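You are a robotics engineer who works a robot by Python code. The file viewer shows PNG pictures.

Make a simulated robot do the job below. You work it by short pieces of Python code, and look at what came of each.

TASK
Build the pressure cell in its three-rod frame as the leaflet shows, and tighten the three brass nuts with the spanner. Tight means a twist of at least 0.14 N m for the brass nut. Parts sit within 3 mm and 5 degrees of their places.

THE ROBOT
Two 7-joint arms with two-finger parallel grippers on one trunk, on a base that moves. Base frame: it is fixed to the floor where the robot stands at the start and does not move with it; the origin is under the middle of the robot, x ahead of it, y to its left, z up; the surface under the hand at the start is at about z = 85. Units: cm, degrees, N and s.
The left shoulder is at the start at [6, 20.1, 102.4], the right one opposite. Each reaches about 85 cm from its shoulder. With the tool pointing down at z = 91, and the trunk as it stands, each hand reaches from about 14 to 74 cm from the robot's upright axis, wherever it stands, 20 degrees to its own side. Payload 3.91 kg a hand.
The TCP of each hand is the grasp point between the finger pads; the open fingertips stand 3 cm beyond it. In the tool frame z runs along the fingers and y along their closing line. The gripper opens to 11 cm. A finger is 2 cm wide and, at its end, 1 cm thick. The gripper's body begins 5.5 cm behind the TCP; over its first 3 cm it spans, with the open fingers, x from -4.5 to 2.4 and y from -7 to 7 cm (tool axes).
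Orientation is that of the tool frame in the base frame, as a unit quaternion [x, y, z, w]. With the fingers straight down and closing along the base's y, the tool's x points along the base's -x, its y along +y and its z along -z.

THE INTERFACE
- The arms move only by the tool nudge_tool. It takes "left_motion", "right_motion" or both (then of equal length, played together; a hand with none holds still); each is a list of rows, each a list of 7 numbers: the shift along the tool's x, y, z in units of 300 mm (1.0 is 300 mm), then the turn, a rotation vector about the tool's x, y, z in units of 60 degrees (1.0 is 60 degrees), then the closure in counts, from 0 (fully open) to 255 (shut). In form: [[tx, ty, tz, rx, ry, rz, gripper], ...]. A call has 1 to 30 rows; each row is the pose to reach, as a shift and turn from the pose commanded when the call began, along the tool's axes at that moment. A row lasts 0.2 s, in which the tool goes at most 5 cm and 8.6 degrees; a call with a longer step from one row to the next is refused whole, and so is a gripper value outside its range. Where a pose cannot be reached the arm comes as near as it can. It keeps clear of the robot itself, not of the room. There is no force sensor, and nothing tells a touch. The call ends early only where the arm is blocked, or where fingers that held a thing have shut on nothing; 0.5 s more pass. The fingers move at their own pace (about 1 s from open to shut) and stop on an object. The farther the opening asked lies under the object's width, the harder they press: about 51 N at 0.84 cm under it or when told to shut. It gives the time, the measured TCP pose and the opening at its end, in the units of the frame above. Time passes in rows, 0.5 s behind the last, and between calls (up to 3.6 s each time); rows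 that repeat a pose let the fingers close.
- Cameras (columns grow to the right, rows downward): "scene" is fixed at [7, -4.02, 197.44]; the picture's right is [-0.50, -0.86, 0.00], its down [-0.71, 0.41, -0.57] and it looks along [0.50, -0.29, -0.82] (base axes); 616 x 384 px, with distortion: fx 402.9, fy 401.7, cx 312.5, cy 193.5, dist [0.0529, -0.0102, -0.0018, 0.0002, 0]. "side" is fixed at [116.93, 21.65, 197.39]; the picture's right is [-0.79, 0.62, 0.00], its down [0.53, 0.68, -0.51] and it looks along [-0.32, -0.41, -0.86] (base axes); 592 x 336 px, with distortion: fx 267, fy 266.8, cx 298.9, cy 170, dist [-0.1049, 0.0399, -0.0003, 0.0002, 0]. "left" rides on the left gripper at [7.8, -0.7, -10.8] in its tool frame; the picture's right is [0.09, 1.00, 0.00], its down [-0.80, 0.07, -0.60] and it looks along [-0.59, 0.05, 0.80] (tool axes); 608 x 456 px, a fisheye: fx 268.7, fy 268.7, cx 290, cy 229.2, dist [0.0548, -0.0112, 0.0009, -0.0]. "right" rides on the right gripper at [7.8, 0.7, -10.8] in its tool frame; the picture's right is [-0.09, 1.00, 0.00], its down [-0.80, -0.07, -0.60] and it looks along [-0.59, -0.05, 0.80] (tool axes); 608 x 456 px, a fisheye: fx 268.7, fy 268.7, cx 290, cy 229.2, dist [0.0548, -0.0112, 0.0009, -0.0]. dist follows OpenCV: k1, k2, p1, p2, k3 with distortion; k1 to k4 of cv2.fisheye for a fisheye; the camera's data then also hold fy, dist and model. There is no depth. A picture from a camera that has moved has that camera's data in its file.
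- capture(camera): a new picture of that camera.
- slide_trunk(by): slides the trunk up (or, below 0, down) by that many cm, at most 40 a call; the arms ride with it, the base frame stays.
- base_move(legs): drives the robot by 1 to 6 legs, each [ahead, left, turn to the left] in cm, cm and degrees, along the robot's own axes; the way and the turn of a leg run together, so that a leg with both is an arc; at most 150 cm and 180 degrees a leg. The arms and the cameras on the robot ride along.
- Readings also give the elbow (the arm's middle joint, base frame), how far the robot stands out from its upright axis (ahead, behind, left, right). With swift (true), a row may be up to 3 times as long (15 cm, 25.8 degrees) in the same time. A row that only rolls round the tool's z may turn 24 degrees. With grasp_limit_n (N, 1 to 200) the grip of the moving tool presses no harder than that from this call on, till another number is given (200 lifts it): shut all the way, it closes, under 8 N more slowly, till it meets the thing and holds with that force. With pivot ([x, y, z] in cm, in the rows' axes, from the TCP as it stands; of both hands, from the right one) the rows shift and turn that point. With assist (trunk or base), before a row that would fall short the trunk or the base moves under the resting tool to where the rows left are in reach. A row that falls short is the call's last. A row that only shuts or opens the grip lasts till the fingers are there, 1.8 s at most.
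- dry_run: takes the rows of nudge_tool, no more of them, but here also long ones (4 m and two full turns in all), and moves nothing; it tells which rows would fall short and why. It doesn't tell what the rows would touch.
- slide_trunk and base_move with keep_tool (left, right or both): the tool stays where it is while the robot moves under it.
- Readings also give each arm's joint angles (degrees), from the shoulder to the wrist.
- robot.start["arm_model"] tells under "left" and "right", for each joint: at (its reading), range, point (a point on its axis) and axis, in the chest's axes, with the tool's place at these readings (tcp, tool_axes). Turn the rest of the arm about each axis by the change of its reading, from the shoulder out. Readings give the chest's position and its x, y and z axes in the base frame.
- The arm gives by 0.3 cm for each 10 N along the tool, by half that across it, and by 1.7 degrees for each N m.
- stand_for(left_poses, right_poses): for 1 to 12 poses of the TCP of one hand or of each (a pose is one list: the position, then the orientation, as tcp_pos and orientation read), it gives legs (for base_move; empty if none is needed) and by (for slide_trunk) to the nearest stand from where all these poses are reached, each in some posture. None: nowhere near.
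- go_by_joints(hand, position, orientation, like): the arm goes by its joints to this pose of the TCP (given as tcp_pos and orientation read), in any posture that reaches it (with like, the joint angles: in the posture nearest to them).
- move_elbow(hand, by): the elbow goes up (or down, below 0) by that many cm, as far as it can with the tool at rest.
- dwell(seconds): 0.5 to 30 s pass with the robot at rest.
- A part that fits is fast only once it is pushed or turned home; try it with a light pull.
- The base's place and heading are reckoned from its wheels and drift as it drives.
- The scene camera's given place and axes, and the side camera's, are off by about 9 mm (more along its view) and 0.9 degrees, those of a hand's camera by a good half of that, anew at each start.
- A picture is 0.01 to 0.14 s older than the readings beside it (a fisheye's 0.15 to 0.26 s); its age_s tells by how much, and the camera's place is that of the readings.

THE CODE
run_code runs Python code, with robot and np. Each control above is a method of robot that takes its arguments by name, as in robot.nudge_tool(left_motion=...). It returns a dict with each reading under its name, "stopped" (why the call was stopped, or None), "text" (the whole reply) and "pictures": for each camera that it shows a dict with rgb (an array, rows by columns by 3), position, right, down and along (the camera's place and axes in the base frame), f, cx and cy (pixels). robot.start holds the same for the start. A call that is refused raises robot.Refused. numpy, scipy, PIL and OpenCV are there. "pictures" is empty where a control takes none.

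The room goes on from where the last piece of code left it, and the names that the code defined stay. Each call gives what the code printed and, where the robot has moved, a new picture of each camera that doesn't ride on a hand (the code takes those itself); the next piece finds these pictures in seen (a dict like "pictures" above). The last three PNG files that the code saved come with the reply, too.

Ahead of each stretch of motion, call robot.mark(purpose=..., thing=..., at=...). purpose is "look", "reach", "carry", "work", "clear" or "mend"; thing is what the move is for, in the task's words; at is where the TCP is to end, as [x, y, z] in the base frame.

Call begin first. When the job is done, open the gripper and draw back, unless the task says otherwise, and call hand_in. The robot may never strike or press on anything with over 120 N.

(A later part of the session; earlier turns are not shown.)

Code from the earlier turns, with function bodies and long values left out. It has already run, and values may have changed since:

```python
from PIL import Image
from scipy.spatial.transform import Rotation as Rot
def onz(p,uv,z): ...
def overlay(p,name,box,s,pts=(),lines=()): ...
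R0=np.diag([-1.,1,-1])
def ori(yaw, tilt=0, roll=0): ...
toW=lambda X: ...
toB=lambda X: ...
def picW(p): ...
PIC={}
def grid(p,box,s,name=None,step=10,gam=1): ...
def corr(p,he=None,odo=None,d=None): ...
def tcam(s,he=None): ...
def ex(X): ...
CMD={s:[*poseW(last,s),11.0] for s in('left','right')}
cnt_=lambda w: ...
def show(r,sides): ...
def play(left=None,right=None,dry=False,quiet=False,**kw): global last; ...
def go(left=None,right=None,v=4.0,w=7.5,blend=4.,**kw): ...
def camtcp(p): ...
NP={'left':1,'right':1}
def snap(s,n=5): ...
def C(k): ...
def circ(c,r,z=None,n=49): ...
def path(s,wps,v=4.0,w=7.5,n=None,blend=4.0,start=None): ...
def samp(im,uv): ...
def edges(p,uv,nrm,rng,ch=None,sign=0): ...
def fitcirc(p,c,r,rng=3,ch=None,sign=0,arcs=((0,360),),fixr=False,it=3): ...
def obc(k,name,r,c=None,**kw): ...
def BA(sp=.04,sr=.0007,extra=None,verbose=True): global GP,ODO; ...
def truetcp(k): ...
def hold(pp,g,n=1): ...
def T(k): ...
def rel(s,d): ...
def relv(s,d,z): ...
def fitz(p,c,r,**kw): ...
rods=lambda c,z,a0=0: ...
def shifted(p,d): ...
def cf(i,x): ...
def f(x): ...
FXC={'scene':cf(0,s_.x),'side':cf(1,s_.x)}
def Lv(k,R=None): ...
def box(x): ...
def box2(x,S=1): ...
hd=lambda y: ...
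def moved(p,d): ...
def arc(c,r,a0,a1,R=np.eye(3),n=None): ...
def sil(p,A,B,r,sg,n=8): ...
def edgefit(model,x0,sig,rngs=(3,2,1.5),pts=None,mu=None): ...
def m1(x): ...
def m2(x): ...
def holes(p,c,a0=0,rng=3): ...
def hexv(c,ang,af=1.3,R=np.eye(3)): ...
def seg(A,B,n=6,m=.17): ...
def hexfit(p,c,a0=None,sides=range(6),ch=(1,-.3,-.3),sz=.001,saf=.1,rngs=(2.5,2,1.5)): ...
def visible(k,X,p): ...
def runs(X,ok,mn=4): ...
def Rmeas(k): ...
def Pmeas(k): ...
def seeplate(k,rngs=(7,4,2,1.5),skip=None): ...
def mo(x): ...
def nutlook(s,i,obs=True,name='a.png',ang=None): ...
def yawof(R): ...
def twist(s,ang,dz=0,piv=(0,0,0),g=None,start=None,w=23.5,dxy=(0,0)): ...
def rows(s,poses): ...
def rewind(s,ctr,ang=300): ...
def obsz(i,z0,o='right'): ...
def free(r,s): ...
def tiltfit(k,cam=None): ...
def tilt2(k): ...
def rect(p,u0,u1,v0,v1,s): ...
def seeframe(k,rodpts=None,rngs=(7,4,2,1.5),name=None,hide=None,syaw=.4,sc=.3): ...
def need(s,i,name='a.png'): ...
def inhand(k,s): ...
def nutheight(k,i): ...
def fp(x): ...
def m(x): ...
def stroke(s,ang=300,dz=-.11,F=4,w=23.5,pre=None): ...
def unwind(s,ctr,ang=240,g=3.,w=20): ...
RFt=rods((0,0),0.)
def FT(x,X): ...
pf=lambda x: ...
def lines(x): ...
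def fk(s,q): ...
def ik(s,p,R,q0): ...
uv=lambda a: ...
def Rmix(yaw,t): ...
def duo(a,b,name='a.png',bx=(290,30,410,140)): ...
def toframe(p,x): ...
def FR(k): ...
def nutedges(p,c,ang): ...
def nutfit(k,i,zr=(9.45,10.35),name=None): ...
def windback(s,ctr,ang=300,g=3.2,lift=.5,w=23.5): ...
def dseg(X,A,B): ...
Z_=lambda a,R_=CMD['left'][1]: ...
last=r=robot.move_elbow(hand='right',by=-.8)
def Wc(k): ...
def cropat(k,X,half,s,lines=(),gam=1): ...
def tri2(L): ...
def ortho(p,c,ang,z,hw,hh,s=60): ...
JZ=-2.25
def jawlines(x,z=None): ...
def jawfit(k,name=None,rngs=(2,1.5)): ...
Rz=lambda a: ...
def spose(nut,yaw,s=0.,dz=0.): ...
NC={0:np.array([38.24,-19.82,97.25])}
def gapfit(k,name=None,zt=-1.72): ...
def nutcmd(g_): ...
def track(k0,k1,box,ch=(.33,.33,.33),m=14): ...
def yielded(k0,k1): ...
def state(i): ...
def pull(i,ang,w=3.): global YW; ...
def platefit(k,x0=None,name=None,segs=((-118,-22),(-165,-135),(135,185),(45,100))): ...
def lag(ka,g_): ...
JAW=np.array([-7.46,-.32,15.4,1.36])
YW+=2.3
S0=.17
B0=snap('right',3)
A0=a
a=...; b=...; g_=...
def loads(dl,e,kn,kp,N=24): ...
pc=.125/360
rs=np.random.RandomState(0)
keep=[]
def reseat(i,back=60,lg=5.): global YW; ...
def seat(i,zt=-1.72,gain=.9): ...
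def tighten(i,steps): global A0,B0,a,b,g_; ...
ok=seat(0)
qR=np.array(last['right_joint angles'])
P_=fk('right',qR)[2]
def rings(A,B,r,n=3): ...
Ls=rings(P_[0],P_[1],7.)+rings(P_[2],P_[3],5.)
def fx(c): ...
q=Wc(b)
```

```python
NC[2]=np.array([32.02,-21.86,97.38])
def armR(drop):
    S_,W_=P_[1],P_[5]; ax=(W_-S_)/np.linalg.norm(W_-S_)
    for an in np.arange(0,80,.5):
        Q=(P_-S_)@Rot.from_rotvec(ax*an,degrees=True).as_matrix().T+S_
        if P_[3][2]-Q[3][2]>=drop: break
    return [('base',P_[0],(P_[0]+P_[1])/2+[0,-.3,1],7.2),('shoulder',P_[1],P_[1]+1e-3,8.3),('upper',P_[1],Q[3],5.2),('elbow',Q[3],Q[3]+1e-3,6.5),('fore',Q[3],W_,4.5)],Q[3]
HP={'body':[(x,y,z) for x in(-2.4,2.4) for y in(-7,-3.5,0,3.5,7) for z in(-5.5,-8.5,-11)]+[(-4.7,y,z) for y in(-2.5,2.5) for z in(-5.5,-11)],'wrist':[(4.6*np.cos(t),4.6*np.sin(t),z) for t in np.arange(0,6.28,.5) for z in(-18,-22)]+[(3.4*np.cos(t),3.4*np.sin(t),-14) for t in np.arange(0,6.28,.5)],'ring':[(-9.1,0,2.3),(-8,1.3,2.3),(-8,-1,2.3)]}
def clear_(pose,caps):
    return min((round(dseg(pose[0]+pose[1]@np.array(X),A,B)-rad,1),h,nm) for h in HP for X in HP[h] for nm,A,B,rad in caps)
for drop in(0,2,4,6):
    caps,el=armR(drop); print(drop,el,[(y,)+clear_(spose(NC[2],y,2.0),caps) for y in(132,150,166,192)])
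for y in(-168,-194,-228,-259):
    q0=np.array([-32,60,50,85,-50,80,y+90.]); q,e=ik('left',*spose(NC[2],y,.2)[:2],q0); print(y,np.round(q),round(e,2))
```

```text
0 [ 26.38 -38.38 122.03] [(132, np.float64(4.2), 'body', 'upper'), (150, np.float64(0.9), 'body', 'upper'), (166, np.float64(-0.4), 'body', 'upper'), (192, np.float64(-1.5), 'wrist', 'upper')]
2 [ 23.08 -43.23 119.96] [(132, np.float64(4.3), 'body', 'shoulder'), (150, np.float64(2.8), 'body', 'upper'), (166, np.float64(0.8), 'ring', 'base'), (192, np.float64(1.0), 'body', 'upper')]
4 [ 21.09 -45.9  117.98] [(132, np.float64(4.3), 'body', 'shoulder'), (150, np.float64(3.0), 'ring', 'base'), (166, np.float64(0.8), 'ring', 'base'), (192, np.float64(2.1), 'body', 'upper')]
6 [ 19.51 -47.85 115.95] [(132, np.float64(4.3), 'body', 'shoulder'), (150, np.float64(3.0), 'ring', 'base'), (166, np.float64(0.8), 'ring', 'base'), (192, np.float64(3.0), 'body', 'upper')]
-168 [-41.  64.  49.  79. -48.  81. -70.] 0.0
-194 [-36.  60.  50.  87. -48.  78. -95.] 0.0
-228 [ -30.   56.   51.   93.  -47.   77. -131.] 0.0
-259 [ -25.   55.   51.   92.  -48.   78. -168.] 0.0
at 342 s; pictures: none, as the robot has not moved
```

```python
caps,el=armR(5); caps.append(('rcam',np.array([39.3,-31.7,101.]),np.array([39.5,-33,97.]),2.3))
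pp=path('left',[spose(NC[0],YW+5.8,S0+.1),spose(NC[0],YW+5.8,2.1)],v=.8,w=4,blend=.1)[:-1]
Y2=-168.; NC[2]=np.array([32.0,-21.82,97.25])
pp+=path('left',[((46,-18,100.6),ori(-30),0.),((35,-15.5,101),ori(-100),0.),spose(NC[2],Y2+4,1.7,2.6),spose(NC[2],Y2,2.1,.3),spose(NC[2],Y2,1.65)],v=2.2,w=8.2,blend=1.5,start=pp[-1])
print(len(pp))
for p in pp[::2]+pp[-1:]: print(p[0],round(yawof(p[1])),'jaw',p[0]+p[1]@R0@[JAW[0],JAW[1],JZ],clear_(p,caps))
```

```text
30
[ 46.05 -21.22  97.25] -11 jaw [ 38.65 -20.17  95.  ] (np.float64(3.1), 'body', 'rcam')
[ 46.46 -20.56  97.25] -6 jaw [ 39.01 -20.1   95.  ] (np.float64(3.9), 'body', 'rcam')
[ 47.67 -20.36  97.25] -6 jaw [ 40.22 -19.9   95.  ] (np.float64(4.9), 'body', 'rcam')
[ 47.72 -20.05  97.64] -9 jaw [ 40.3  -19.23  95.39] (np.float64(5.1), 'body', 'rcam')
[ 46.62 -18.74  99.53] -22 jaw [ 39.6  -16.21  97.28] (np.float64(6.5), 'body', 'rcam')
[ 44.7  -17.71 100.65] -38 jaw [ 38.64 -13.35  98.4 ] (np.float64(6.9), 'body', 'rcam')
[ 42.21 -17.14 100.74] -54 jaw [ 37.57 -11.29  98.49] (np.float64(7.8), 'body', 'rcam')
[ 39.71 -16.57 100.83] -70 jaw [36.85 -9.67 98.58] (np.float64(5.5), 'ring', 'rcam')
[ 37.22 -16.   100.92] -86 jaw [36.35 -8.59 98.67] (np.float64(4.9), 'ring', 'rcam')
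[ 34.67 -15.89 100.95] -102 jaw [35.86 -8.52 98.7 ] (np.float64(7.2), 'ring', 'rcam')
[ 31.82 -18.14 100.68] -118 jaw [ 34.99 -11.38  98.43] (np.float64(7.7), 'body', 'rcam')
[ 28.96 -20.52 100.4 ] -134 jaw [ 33.85 -14.88  98.15] (np.float64(7.4), 'body', 'rcam')
[ 26.1  -22.9  100.11] -149 jaw [ 32.35 -18.81  97.86] (np.float64(6.6), 'body', 'upper')
[ 23.44 -24.93  99.41] -165 jaw [ 30.55 -22.63  97.16] (np.float64(3.0), 'body', 'upper')
[ 23.2  -24.52  97.33] -168 jaw [ 30.42 -22.64  95.08] (np.float64(2.8), 'body', 'upper')
[ 23.31 -24.46  97.25] -168 jaw [ 30.54 -22.58  95.  ] (np.float64(2.9), 'body', 'upper')
at 342 s; pictures: none, as the robot has not moved
```

```python
r=play(right=[tuple(CMD['right'])],grasp_limit_n=10,quiet=True)
robot.mark(purpose='carry',thing='spanner',at=toB(spose(NC[2],Y2)[0]))
r=go(left=[spose(NC[0],YW+5.8,S0+.1),spose(NC[0],YW+5.8,2.1)],v=.8,w=4,blend=.1)
last=r=robot.move_elbow(hand='right',by=-5.3); el=toW(np.array(r['right_elbow'])); print(r['stopped'],el); show(r,['right']); assert el[1]<-45.5
YW=Y2
r=go(left=[((46,-18,100.6),ori(-30),0.),((34.5,-15.8,101),ori(-100),0.),spose(NC[2],Y2,2.3,2.6),spose(NC[2],Y2,2.3,.25),spose(NC[2],Y2,1.7)],v=1.6,w=8.2,blend=1.)
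a=snap('left',3); b=snap('right',3); g_=gapfit(a,'a.png'); grid(PIC[b],(20,10,420,260),4,'b.png',gam=.75)
```

```text
left t 344.1 read [ 47.73 -20.23  97.29] -cmd [-0.27  0.08  0.04] rot [ 0.31 -0.08  0.04] w 1.29 q [-40  68  15  45 -28  84  49]
None [ 19.91 -47.41 116.69]
  right t 345.5 read [ 35.48 -22.7   89.76] -cmd [-0.04 -0.01 -0.23] rot [0.14 0.11 0.31] w 7.36 q [55 48 32 99 14 82 46]
  left t 350.9 read [ 23.03 -24.61  97.45] -cmd [-0.23 -0.13  0.2 ] rot [ 0.09  0.07 -0.14] w 1.29 q [-43  64  48  79 -47  80 -69]
l98 cam-tcp [ 23.1  -24.69  97.41] -cmd [-0.16 -0.21  0.16] rot [-0.01  0.06 -0.12]
r89 cam-tcp [ 35.47 -22.85  89.86] -cmd [-0.04 -0.15 -0.13] rot [0.12 0.16 0.17]
  stand-off 1.48 lateral 0.14 nut-jaw angle -2.7
at 351 s; pictures: scene, side, a.png, b.png
```

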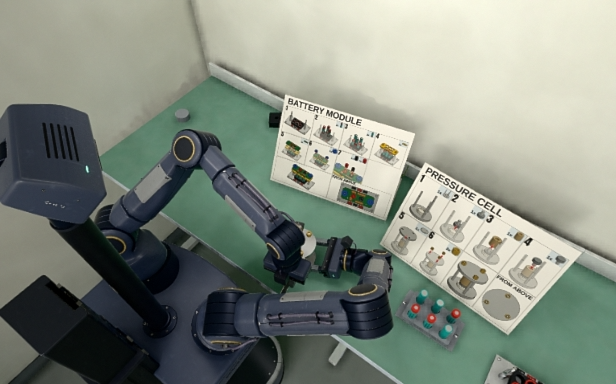

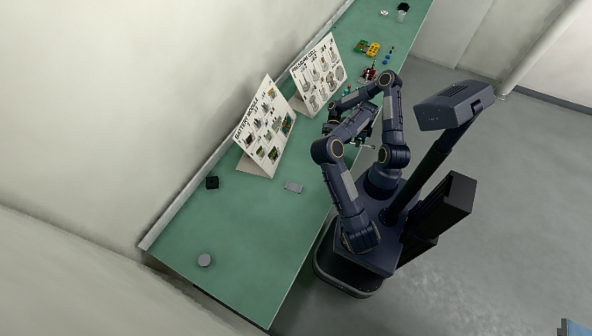

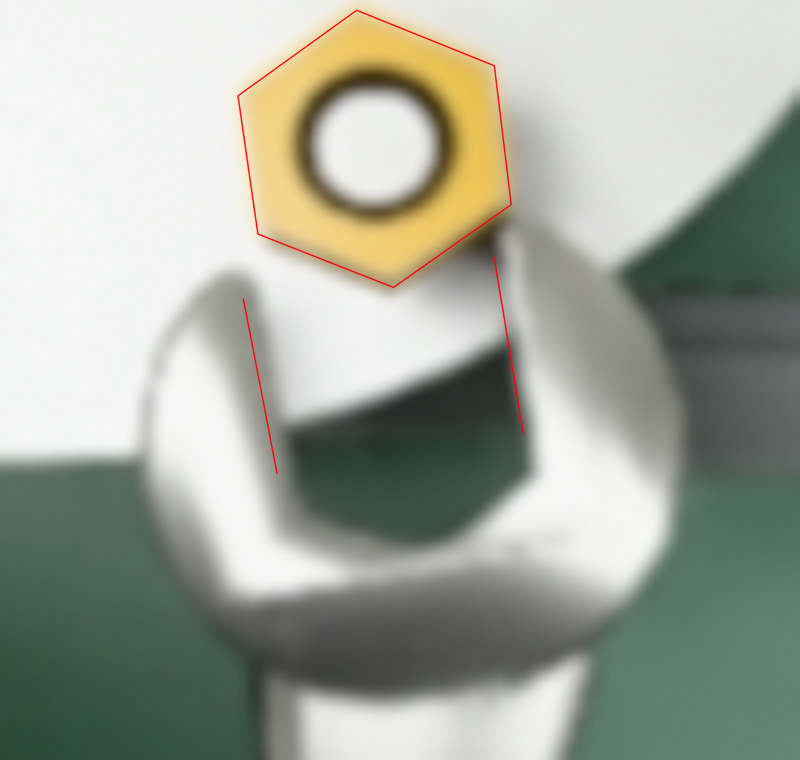

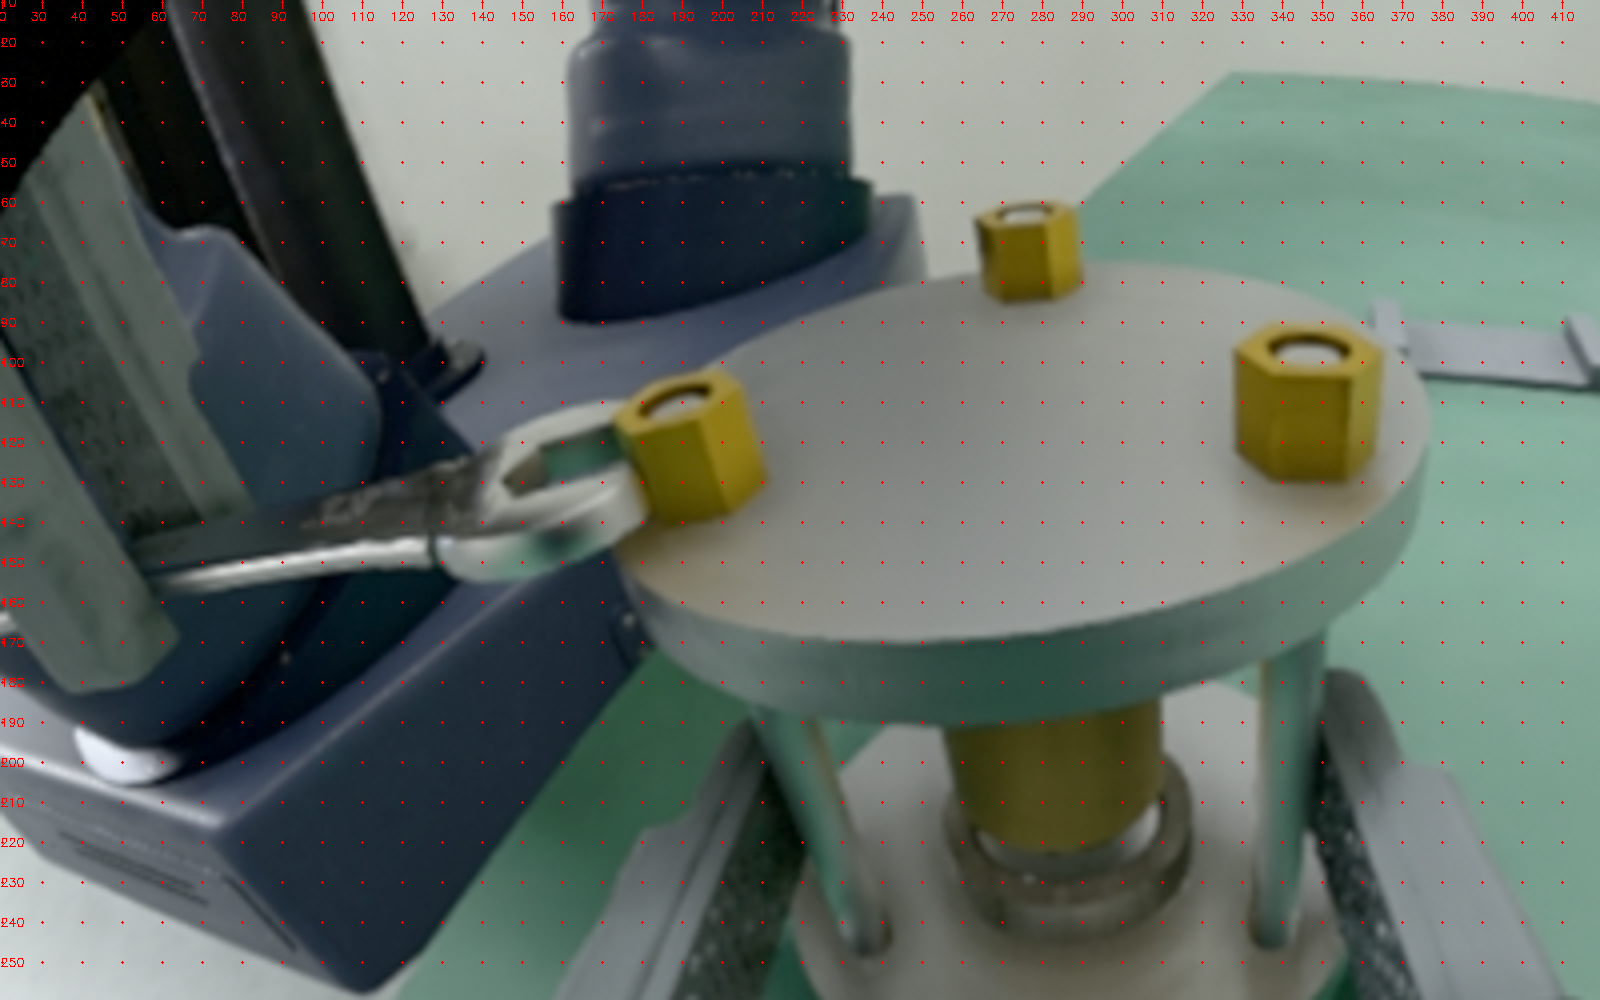

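```python
JAW=np.array([-7.52,-.28,15.,1.36]); g_=gapfit(a); NC[2]=nutcmd(g_); print(NC[2]); YW-=1.8
robot.mark(purpose='work',thing='brass nut',at=toB(spose(NC[2],YW)[0]))
r=go(left=[spose(NC[2],YW,1.46),spose(NC[2],YW,1.08)],v=.25,blend=.1)
a=snap('left',3); g_=gapfit(a,'a.png')
```

```text
stand-off 1.44 lateral 0.07 nut-jaw angle -2.1
[ 31.88 -22.05  97.25]
  left t 352.2 read [ 23.46 -24.25  97.43] -cmd [-0.09 -0.14  0.18] rot [0.09 0.07 0.13] w 1.29 q [-42  63  49  80 -47  80 -71]
l99 cam-tcp [ 23.32 -24.27  97.4 ] -cmd [-0.22 -0.15  0.15] rot [0.1  0.27 0.12]
  stand-off 1.05 lateral 0.01 nut-jaw angle -2.2
at 352 s; pictures: scene, side, a.png
```

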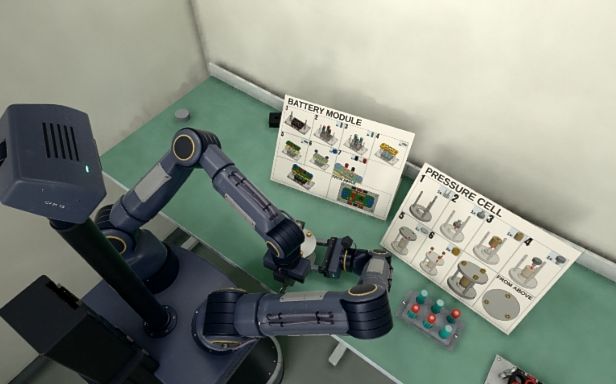

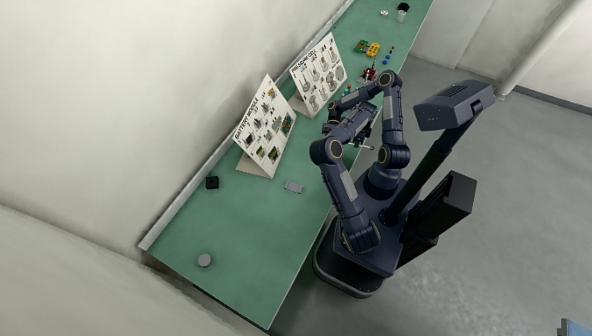

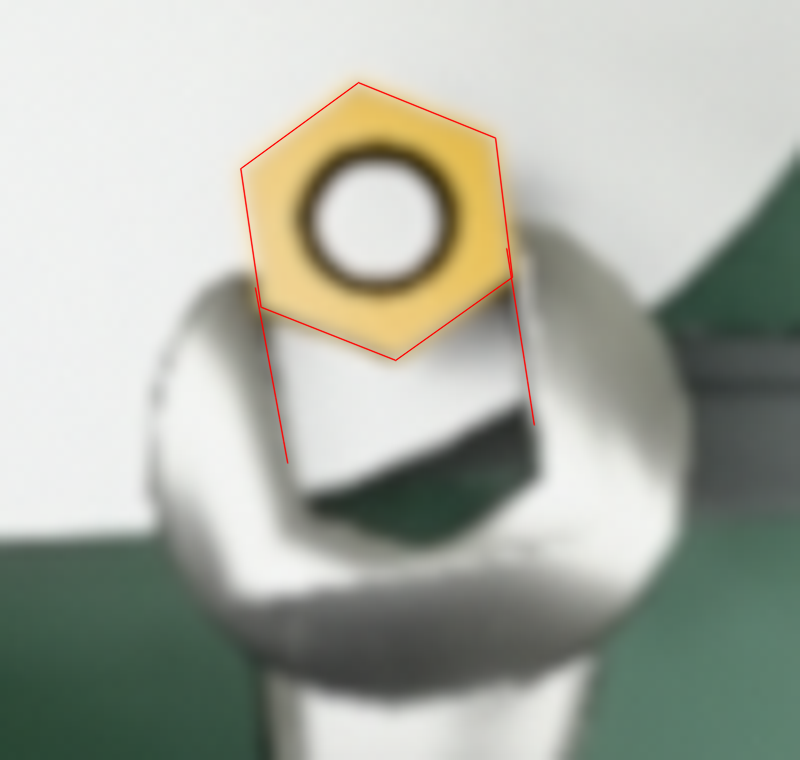

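```python
r=go(left=[spose(NC[2],YW,S0)],v=.35); a=snap('left',2); g_=gapfit(a,'a.png'); print(nutcmd(g_)); assert g_[0]<.45
r=play(right=[tuple(CMD['right'])],grasp_limit_n=3,quiet=True)
print(tighten(2,(11,13,15,15,15)),YW)
```

```text
left t 353.5 read [ 23.87 -23.91  97.51] -cmd [-0.5  -0.18  0.26] rot [-0.15  0.75 -0.39] w 1.29 q [-40  64  50  80 -48  80 -71]
l100 cam-tcp [ 23.76 -23.98  97.58] -cmd [-0.61 -0.26  0.33] rot [-0.06  0.72 -0.32]
  stand-off 0.64 lateral 0.01 nut-jaw angle -2.4
[ 32.3  -21.86  97.25]
Traceback (most recent call last):
  File "code132", line 1, in <module>
    r=go(left=[spose(NC[2],YW,S0)],v=.35); a=snap('left',2); g_=gapfit(a,'a.png'); print(nutcmd(g_)); assert g_[0]<.45
                                                                                                             ^^^^^^^^^
AssertionError
at 354 s; pictures: scene, side, a.png
```

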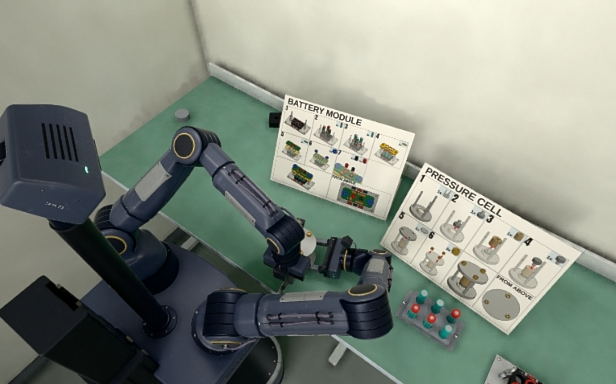

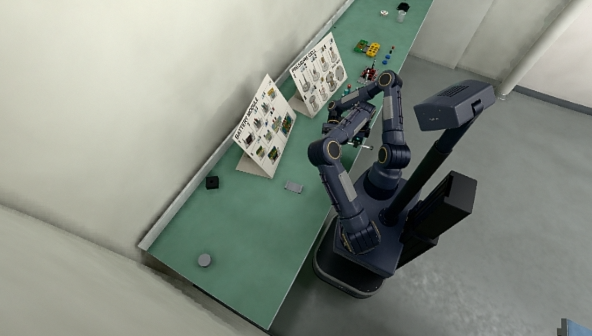

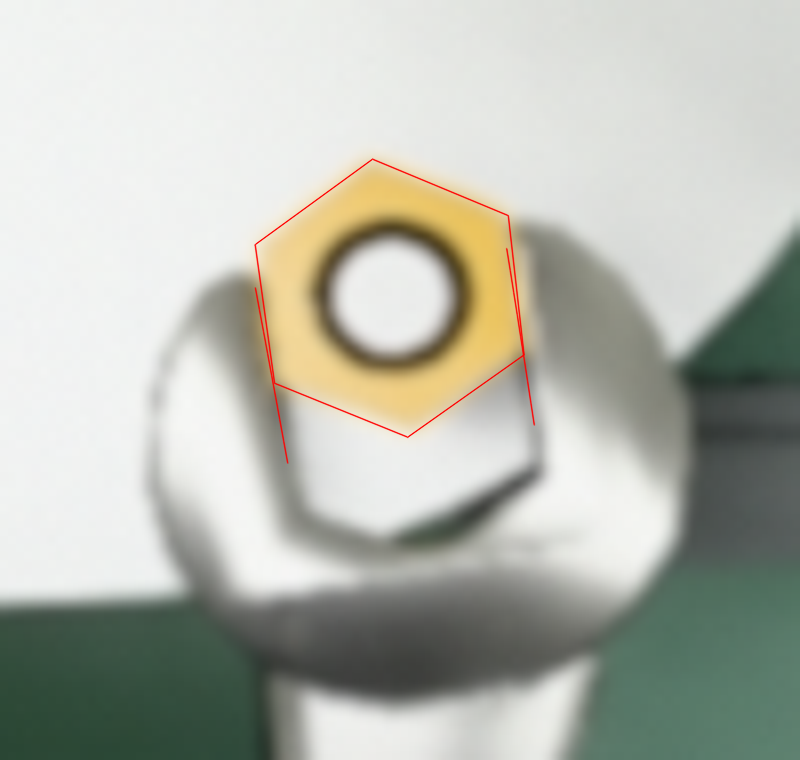

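```python
r=pull(2,3.5,w=2.5); a=snap('left',2); g_=gapfit(a,'a.png'); print(nutcmd(g_)); assert g_[0]<.42
r=play(right=[tuple(CMD['right'])],grasp_limit_n=3,quiet=True)
print(tighten(2,(11,13,15,15,15)),YW)
```

```text
left t 354.5 read [ 24.13 -23.23  97.5 ] -cmd [-0.15  0.04  0.25] rot [0.05 0.32 0.09] w 1.29 q [-39  63  50  81 -48  80 -74]
l101 cam-tcp [ 24.23 -23.29  97.47] -cmd [-0.05 -0.02  0.22] rot [0.08 0.35 0.01]
  stand-off -0.00 lateral 0.02 nut-jaw angle -0.2
[ 31.72 -22.13  97.25]
r90 cam-tcp [ 35.48 -22.85  89.84] -cmd [-0.03 -0.16 -0.14] rot [0.12 0.14 0.13]
  left t 356.5 read [ 24.12 -21.94  97.3 ] -cmd [-0.07 -0.15  0.05] rot [-0.22  0.14  0.37] w 1.29 q [-37  62  52  85 -50  79 -83]
l102 cam-tcp [ 24.03 -21.92  97.25] -cmd [-0.16 -0.12  0.  ] rot [-0.25  0.15  0.29]
r91 cam-tcp [ 35.46 -22.82  89.85] -cmd [-0.05 -0.12 -0.14] rot [0.12 0.18 0.04]
  stand-off 0.04 lateral -0.02 nut-jaw angle 7.6
  yaw 175.7 bg [-0.18  0.11] other nuts [array([-0.05,  0.02]), array([0.32, 0.01])] feet [0.11 0.04] [ 0.08 -0.  ] spanner in grip [-0.71  0.19  0.9 ] w 1.29 7.36
  lag 3.0 hand lag 0.33
  left t 358.2 read [ 24.35 -20.09  97.42] -cmd [-0.09 -0.02  0.17] rot [-0.4   0.32  0.64] w 1.29 q [-33  61  55  89 -51  80 -95]
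l103 cam-tcp [ 24.33 -20.04  97.43] -cmd [-0.11  0.03  0.18] rot [-0.31  0.28  0.6 ]
r92 cam-tcp [ 35.51 -22.83  89.81] -cmd [-0.   -0.13 -0.17] rot [0.2  0.11 0.11]
  stand-off 0.06 lateral -0.06 nut-jaw angle -0.0
  yaw 162.7 bg [0.31 0.97] other nuts [array([0.06, 0.26]), array([ 1.88, -0.25])] feet [ 0.38 -0.54] [0.06 0.04] spanner in grip [-1.23  0.17  0.82] w 1.29 7.36
  lag 3.2 hand lag 0.62
True -197.3
at 358 s; pictures: scene, side, a.png, b.png
```

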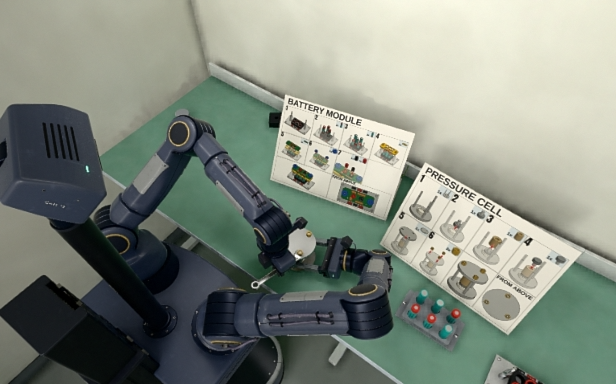

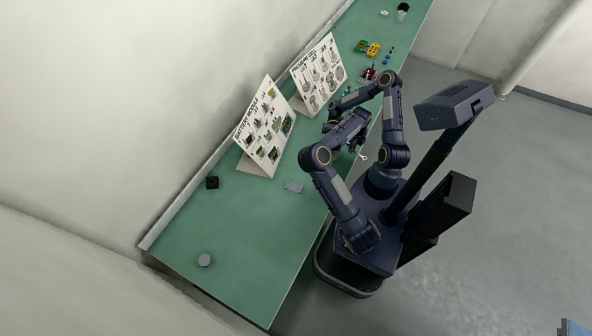

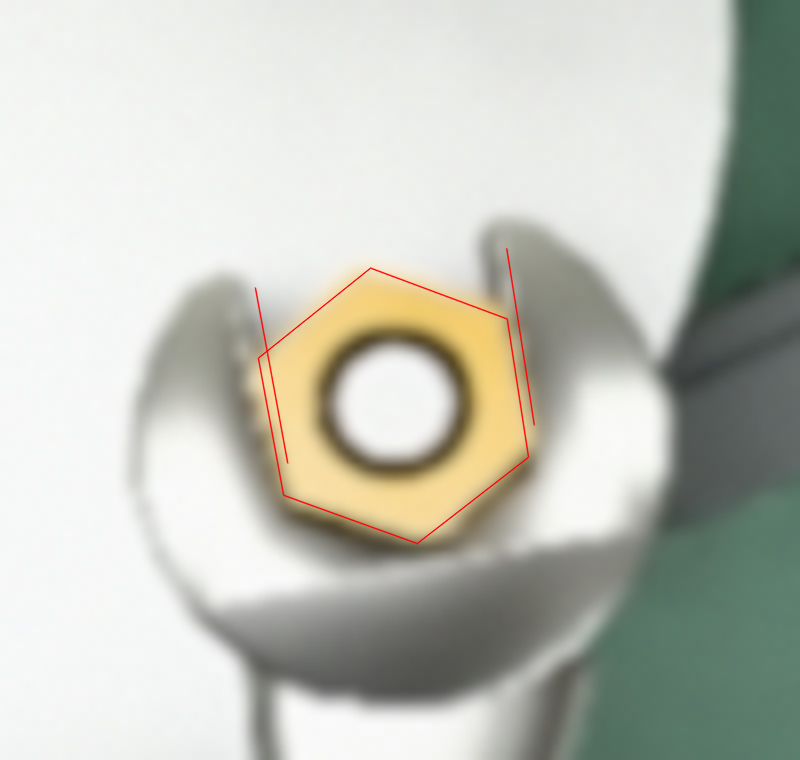

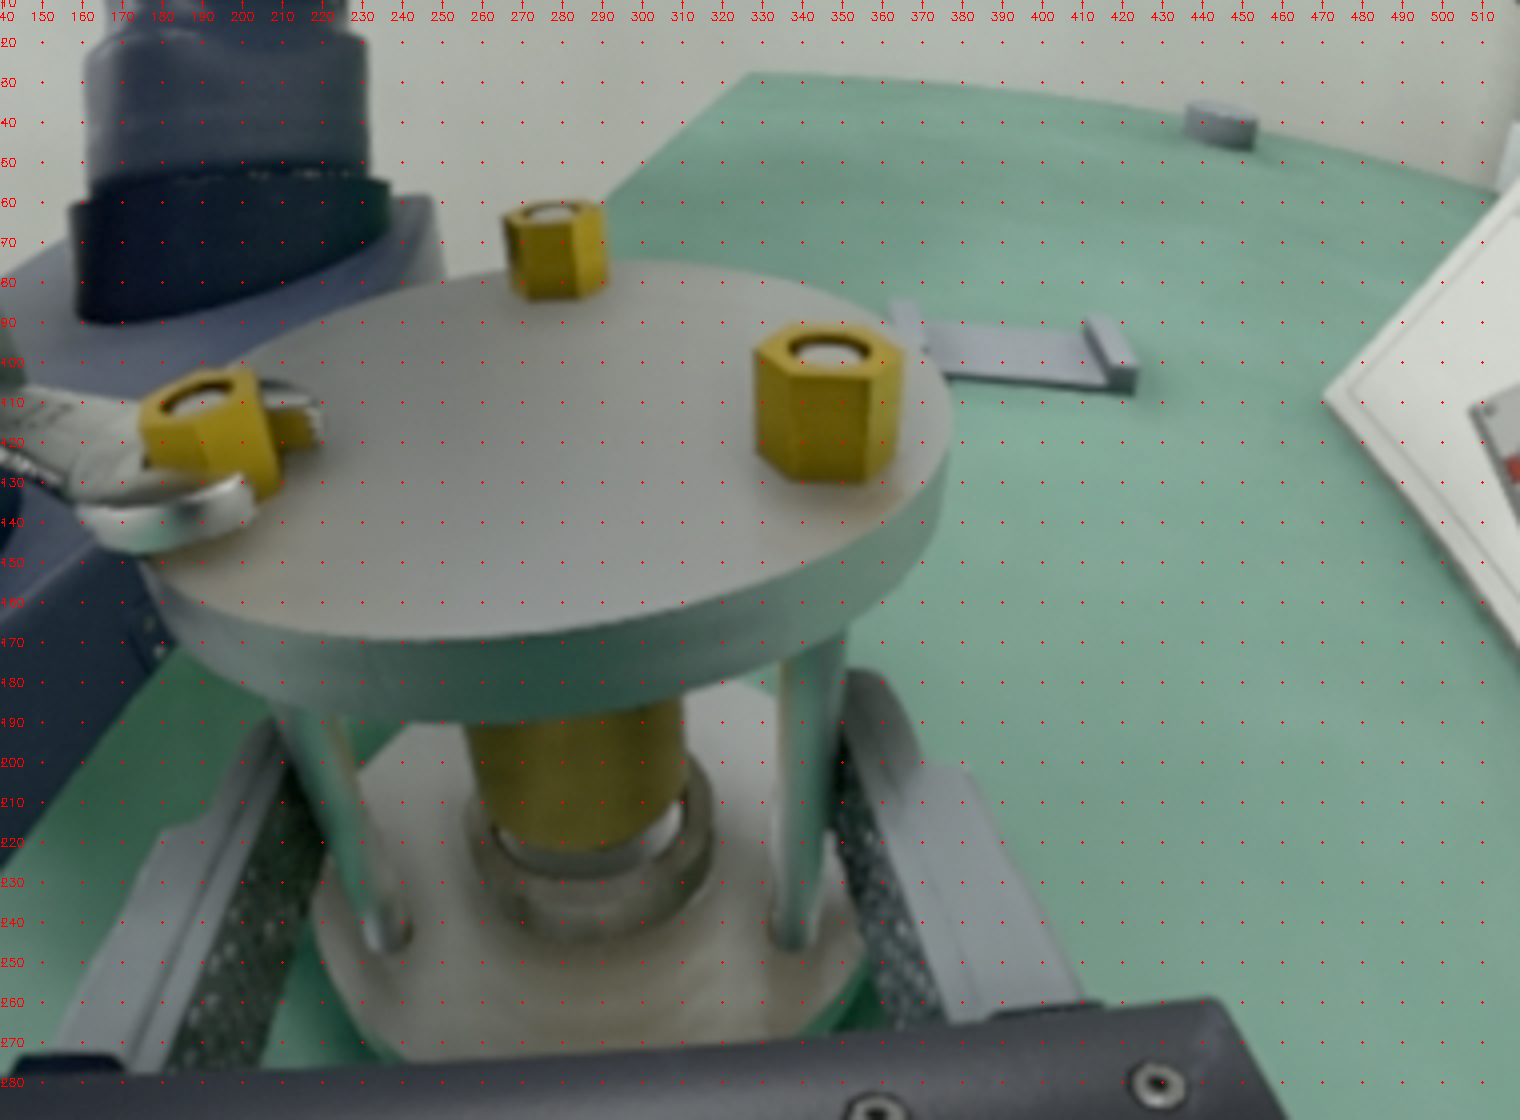

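```python
print(tighten(2,(9,)),YW); print(clear_(spose(NC[2],YW+3,.7,1.5),caps),clear_(spose(NC[2],YW+3,1.9,0),caps))
```

```text
r93 cam-tcp [ 35.51 -22.83  89.81] -cmd [-0.   -0.13 -0.17] rot [0.2  0.11 0.11]
  left t 359.5 read [ 24.64 -19.04  97.37] -cmd [-0.2  -0.11  0.12] rot [-0.04  0.11  0.96] w 1.29 q [ -31   61   57   90  -52   80 -103]
l104 cam-tcp [ 24.53 -18.96  97.33] -cmd [-0.31 -0.02  0.08] rot [-0.08  0.09  0.75]
r94 cam-tcp [ 35.51 -22.82  89.81] -cmd [-0.   -0.12 -0.18] rot [0.18 0.12 0.14]
  stand-off 0.07 lateral -0.10 nut-jaw angle -4.3
  yaw 153.7 bg [ 0.02 -0.17] other nuts [array([-0.11,  0.08]), array([ 1.07, -0.21])] feet [ 0.09 -0.51] [-0.12  0.24] spanner in grip [-0.71 -0.49  0.95] w 1.29 7.33
  lag 4.2 hand lag 0.85
False -206.3
(np.float64(3.0), 'ring', 'base') (np.float64(1.7), 'ring', 'base')
at 360 s; pictures: scene, side, a.png, b.png
```

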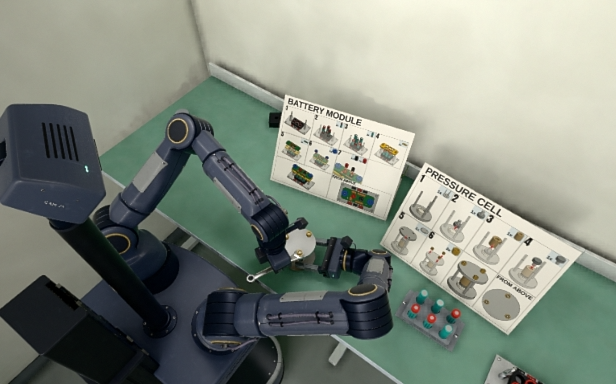

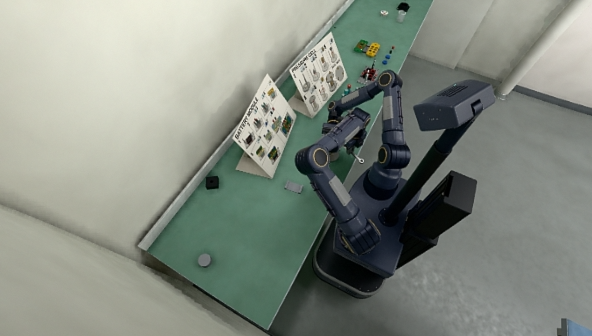

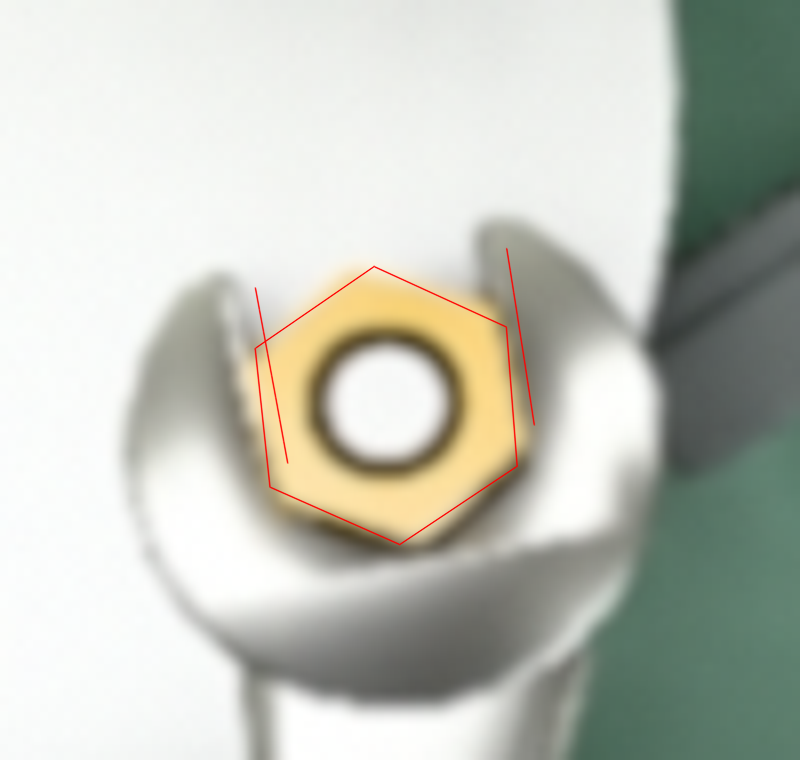

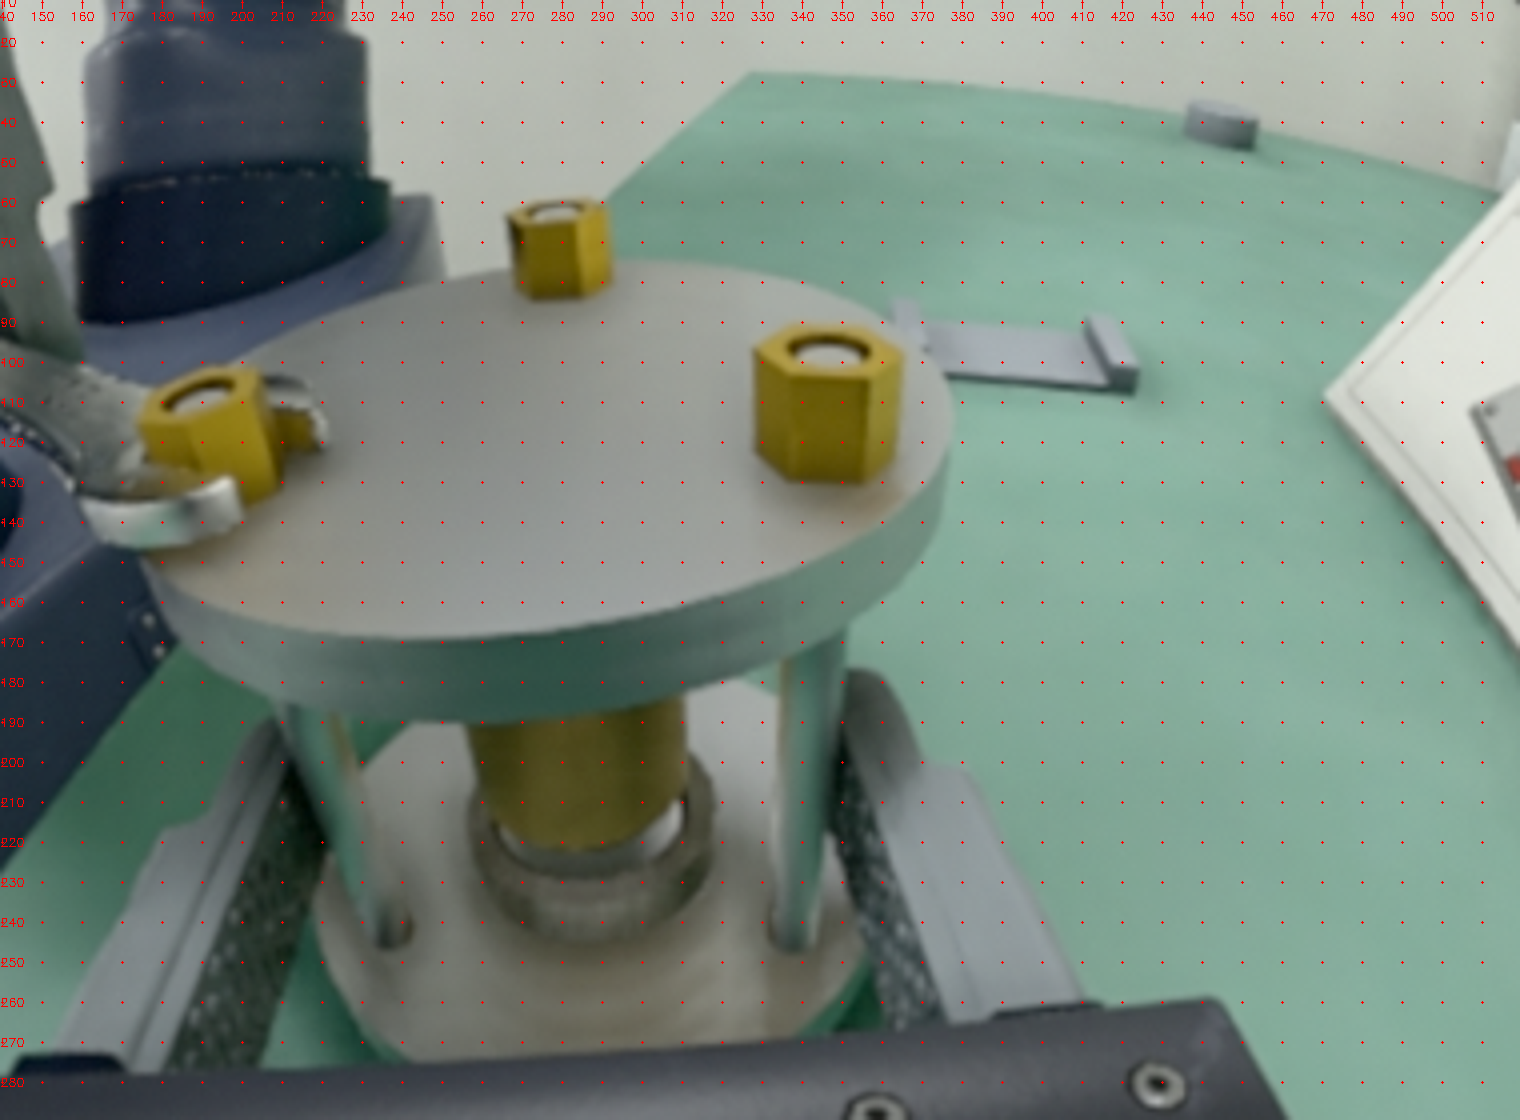

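```python
q=Wc(a); zt=Pmeas(a)[2]-1.75
xR,_=hexfit(q,onz(q,(293,50),zt),None,ch=(1,0,-1),saf=.02)
gL=xR[:3]+6.58*uv(90-16)-[0,0,.12]; xL,_=hexfit(q,gL,None,ch=(1,0,-1),saf=.02); print(xR,xL,gL,np.degrees(np.arctan2(*(xL-xR)[1::-1]))-90)
Image.fromarray(cropat(a,gL,60,7,[hexv(xL[:3],xL[3]),circ(gL,.1)])).save('a.png')
NC[1]=np.r_[(np.array([31.8,-22.08,0])+xL[:3]-xR[:3])[:2],97.12]; print(NC[1],clear_(spose(NC[1],175,2.1,0),caps),clear_(spose(NC[1],175,2.1,1.8),caps))
```

```text
[ 31.58 -21.9   95.6   51.82   1.33   0.41] [ 33.51 -15.64  95.48  10.62   1.31   0.42] [ 33.39 -15.58  95.48] -17.11790861298371
[ 33.73 -15.82  97.12] (np.float64(2.3), 'ring', 'base') (np.float64(2.4), 'ring', 'base')
at 360 s; pictures: a.png
```

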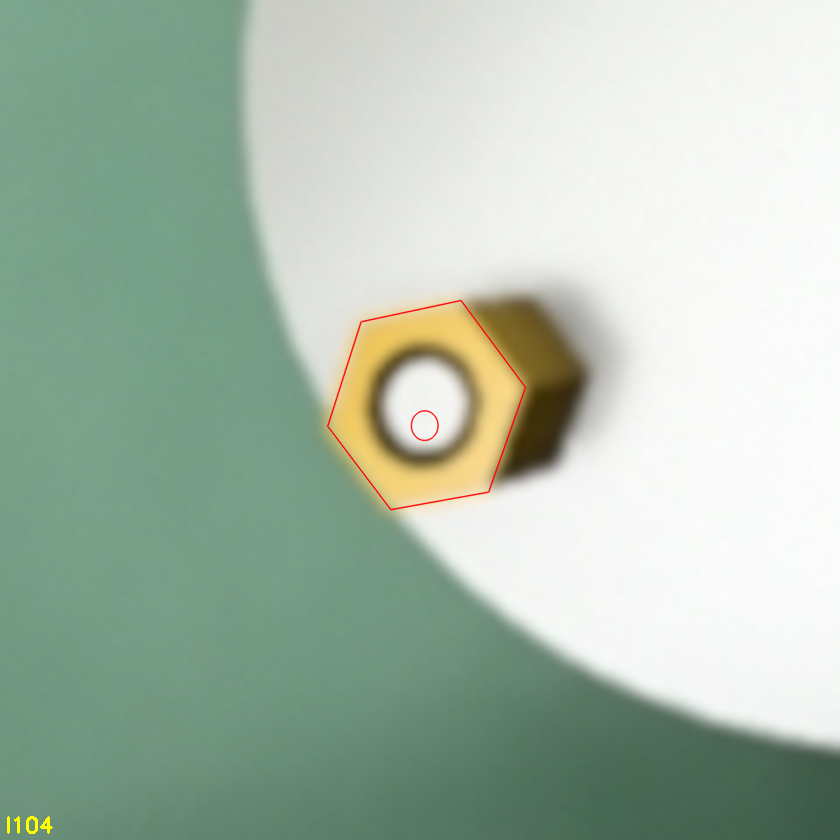

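```python
NC[1]=np.array([33.7,-15.6,97.12])
r=play(right=[tuple(CMD['right'])],grasp_limit_n=10,quiet=True)
robot.mark(purpose='carry',thing='spanner',at=toB(spose(NC[1],-184.6)[0]))
y0=YW+4.2; N2=np.array([31.8,-22.05,97.25])
pp=path('left',[spose(N2,y0,.25),spose(N2,y0,.8,1.6)],v=.7,w=4,blend=.1)[:-1]; YW=-184.6
pp+=path('left',[spose(NC[1],YW,2.2,1.9),spose(NC[1],YW,2.2,.2),spose(NC[1],YW,1.7)],v=1.3,w=7,blend=.7,start=pp[-1])
print(min(clear_(p,caps) for p in pp)); assert min(clear_(p,caps) for p in pp)[0]>1.5
r=play(left=pp)
a=snap('left',3); b=snap('right',3); g_=gapfit(a,'a.png',zt=-1.85); grid(PIC[b],(100,10,420,260),4,'b.png',gam=.75)
```

```text
(np.float64(2.2), 'ring', 'base')
  left t 363.1 read [ 24.37 -15.44  97.34] -cmd [-0.14  0.15  0.22] rot [-0.02  0.26  0.1 ] w 1.29 q [-28  55  54  98 -48  76 -84]
l105 cam-tcp [ 24.43 -15.46  97.39] -cmd [-0.08  0.12  0.27] rot [-0.01  0.18  0.11]
r95 cam-tcp [ 35.45 -22.67  89.91] -cmd [-0.06  0.03 -0.08] rot [-0.23  0.04  0.22]
  stand-off 1.82 lateral 0.09 nut-jaw angle 2.2
at 363 s; pictures: scene, side, a.png, b.png
```

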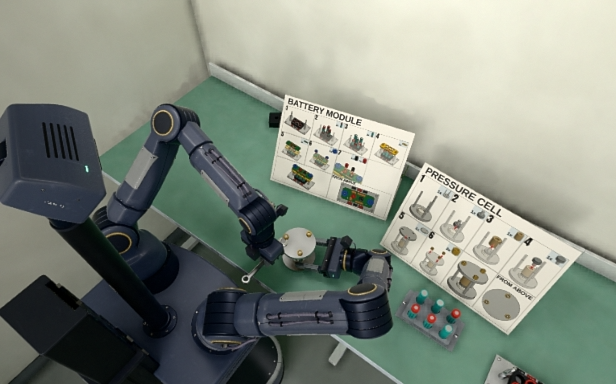

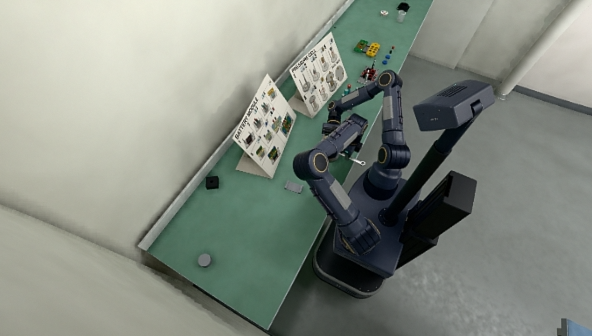

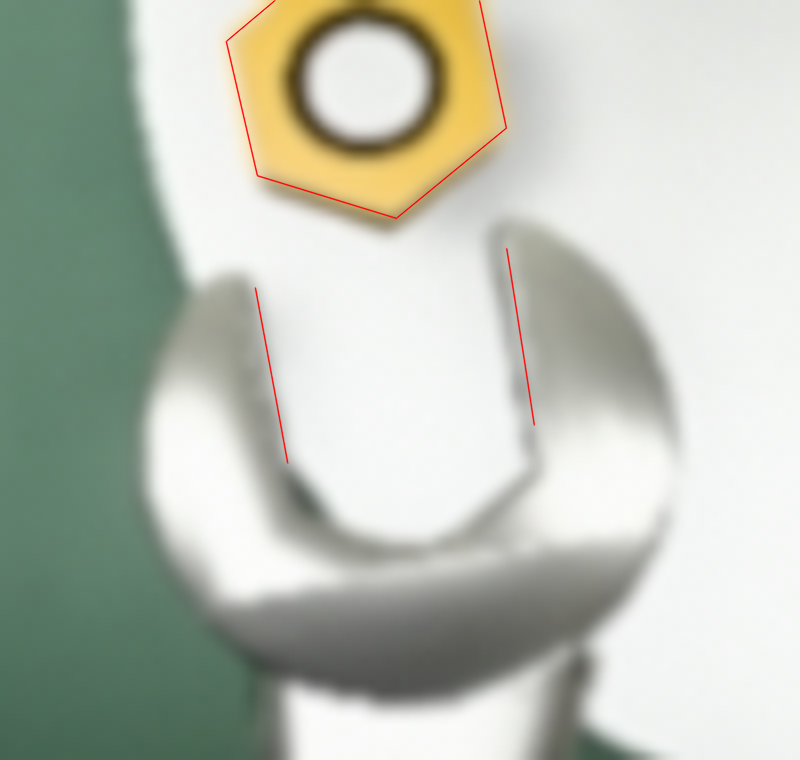

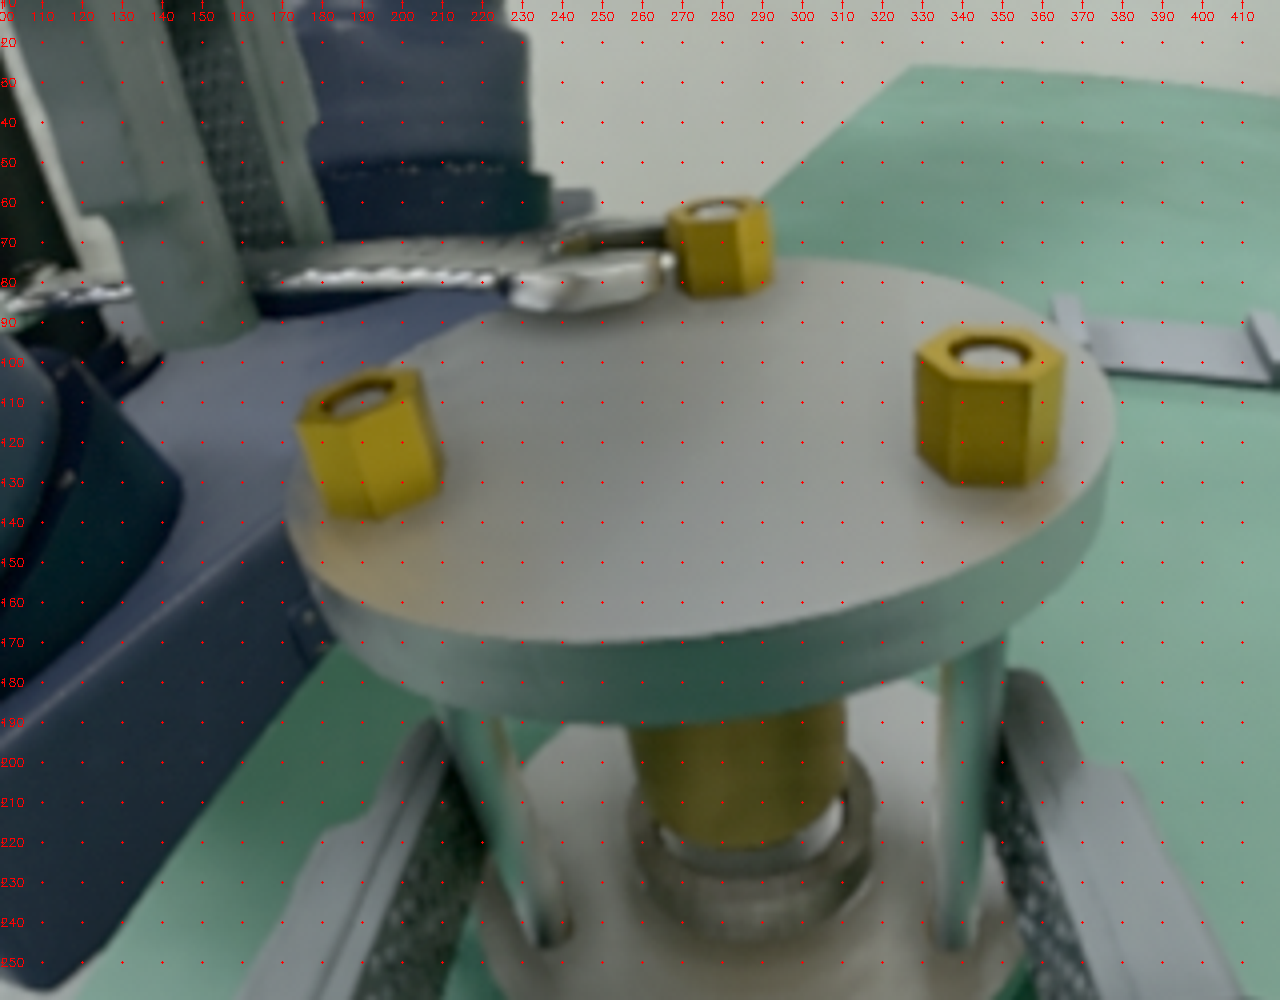

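```python
JAW[1]=-.29; g_=gapfit(a,zt=-1.85); NC[1]=nutcmd(g_); print(NC[1])
robot.mark(purpose='work',thing='brass nut',at=toB(spose(NC[1],YW)[0]))
r=go(left=[spose(NC[1],YW,1.52),spose(NC[1],YW,1.12)],v=.25,blend=.1)
a=snap('left',3); g_=gapfit(a,'a.png',zt=-1.85); assert g_[0]<1.27
NC[1]=(NC[1]+nutcmd(g_))/2
r=go(left=[spose(NC[1],YW,S0)],v=.35); a=snap('left',2); g_=gapfit(a,'a.png'); print(nutcmd(g_)); assert g_[0]<.45
r=play(right=[tuple(CMD['right'])],grasp_limit_n=3,quiet=True)
print(tighten(1,(8,)),YW)
```

```text
stand-off 1.81 lateral 0.09 nut-jaw angle 2.1
[ 33.83 -15.66  97.12]
  left t 364.6 read [ 25.15 -15.43  97.28] -cmd [-0.06  0.12  0.16] rot [-0.02  0.26 -0.16] w 1.29 q [-28  55  54  97 -48  76 -85]
l106 cam-tcp [ 25.1  -15.58  97.25] -cmd [-0.11 -0.03  0.13] rot [ 0.06  0.29 -0.15]
  stand-off 1.05 lateral -0.04 nut-jaw angle 1.1
  left t 365.9 read [ 25.85 -15.36  97.26] -cmd [-0.26  0.01  0.14] rot [0.18 0.37 0.26] w 1.29 q [-27  55  54  96 -48  77 -86]
l107 cam-tcp [ 25.91 -15.46  97.28] -cmd [-0.19 -0.1   0.16] rot [0.07 0.34 0.33]
  stand-off 0.21 lateral -0.00 nut-jaw angle 1.0
[ 33.83 -15.64  97.12]
r96 cam-tcp [ 35.45 -22.68  89.91] -cmd [-0.06  0.02 -0.07] rot [-0.21  0.04  0.22]
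  left t 367.8 read [ 26.19 -14.47  97.3 ] -cmd [-0.02 -0.17  0.18] rot [-0.15  0.05  0.65] w 1.3 q [-24  55  56  98 -50  77 -92]
l108 cam-tcp [ 26.14 -14.39  97.21] -cmd [-0.08 -0.1   0.09] rot [-0.22 -0.05  0.64]
r97 cam-tcp [ 35.39 -22.78  89.87] -cmd [-0.13 -0.09 -0.11] rot [0.09 0.01 0.15]
  stand-off 0.11 lateral -0.16 nut-jaw angle 2.6
  yaw 167.4 bg [-0.23  0.11] other nuts [array([-0.19,  0.95]), array([ 1.46, -1.2 ])] feet [ 0.81 -0.6 ] [-0.    0.39] spanner in grip [-2.15  0.04  0.98] w 1.3 7.34
  lag 4.5 hand lag 0.65
True -192.6
at 368 s; pictures: scene, side, a.png, b.png
```

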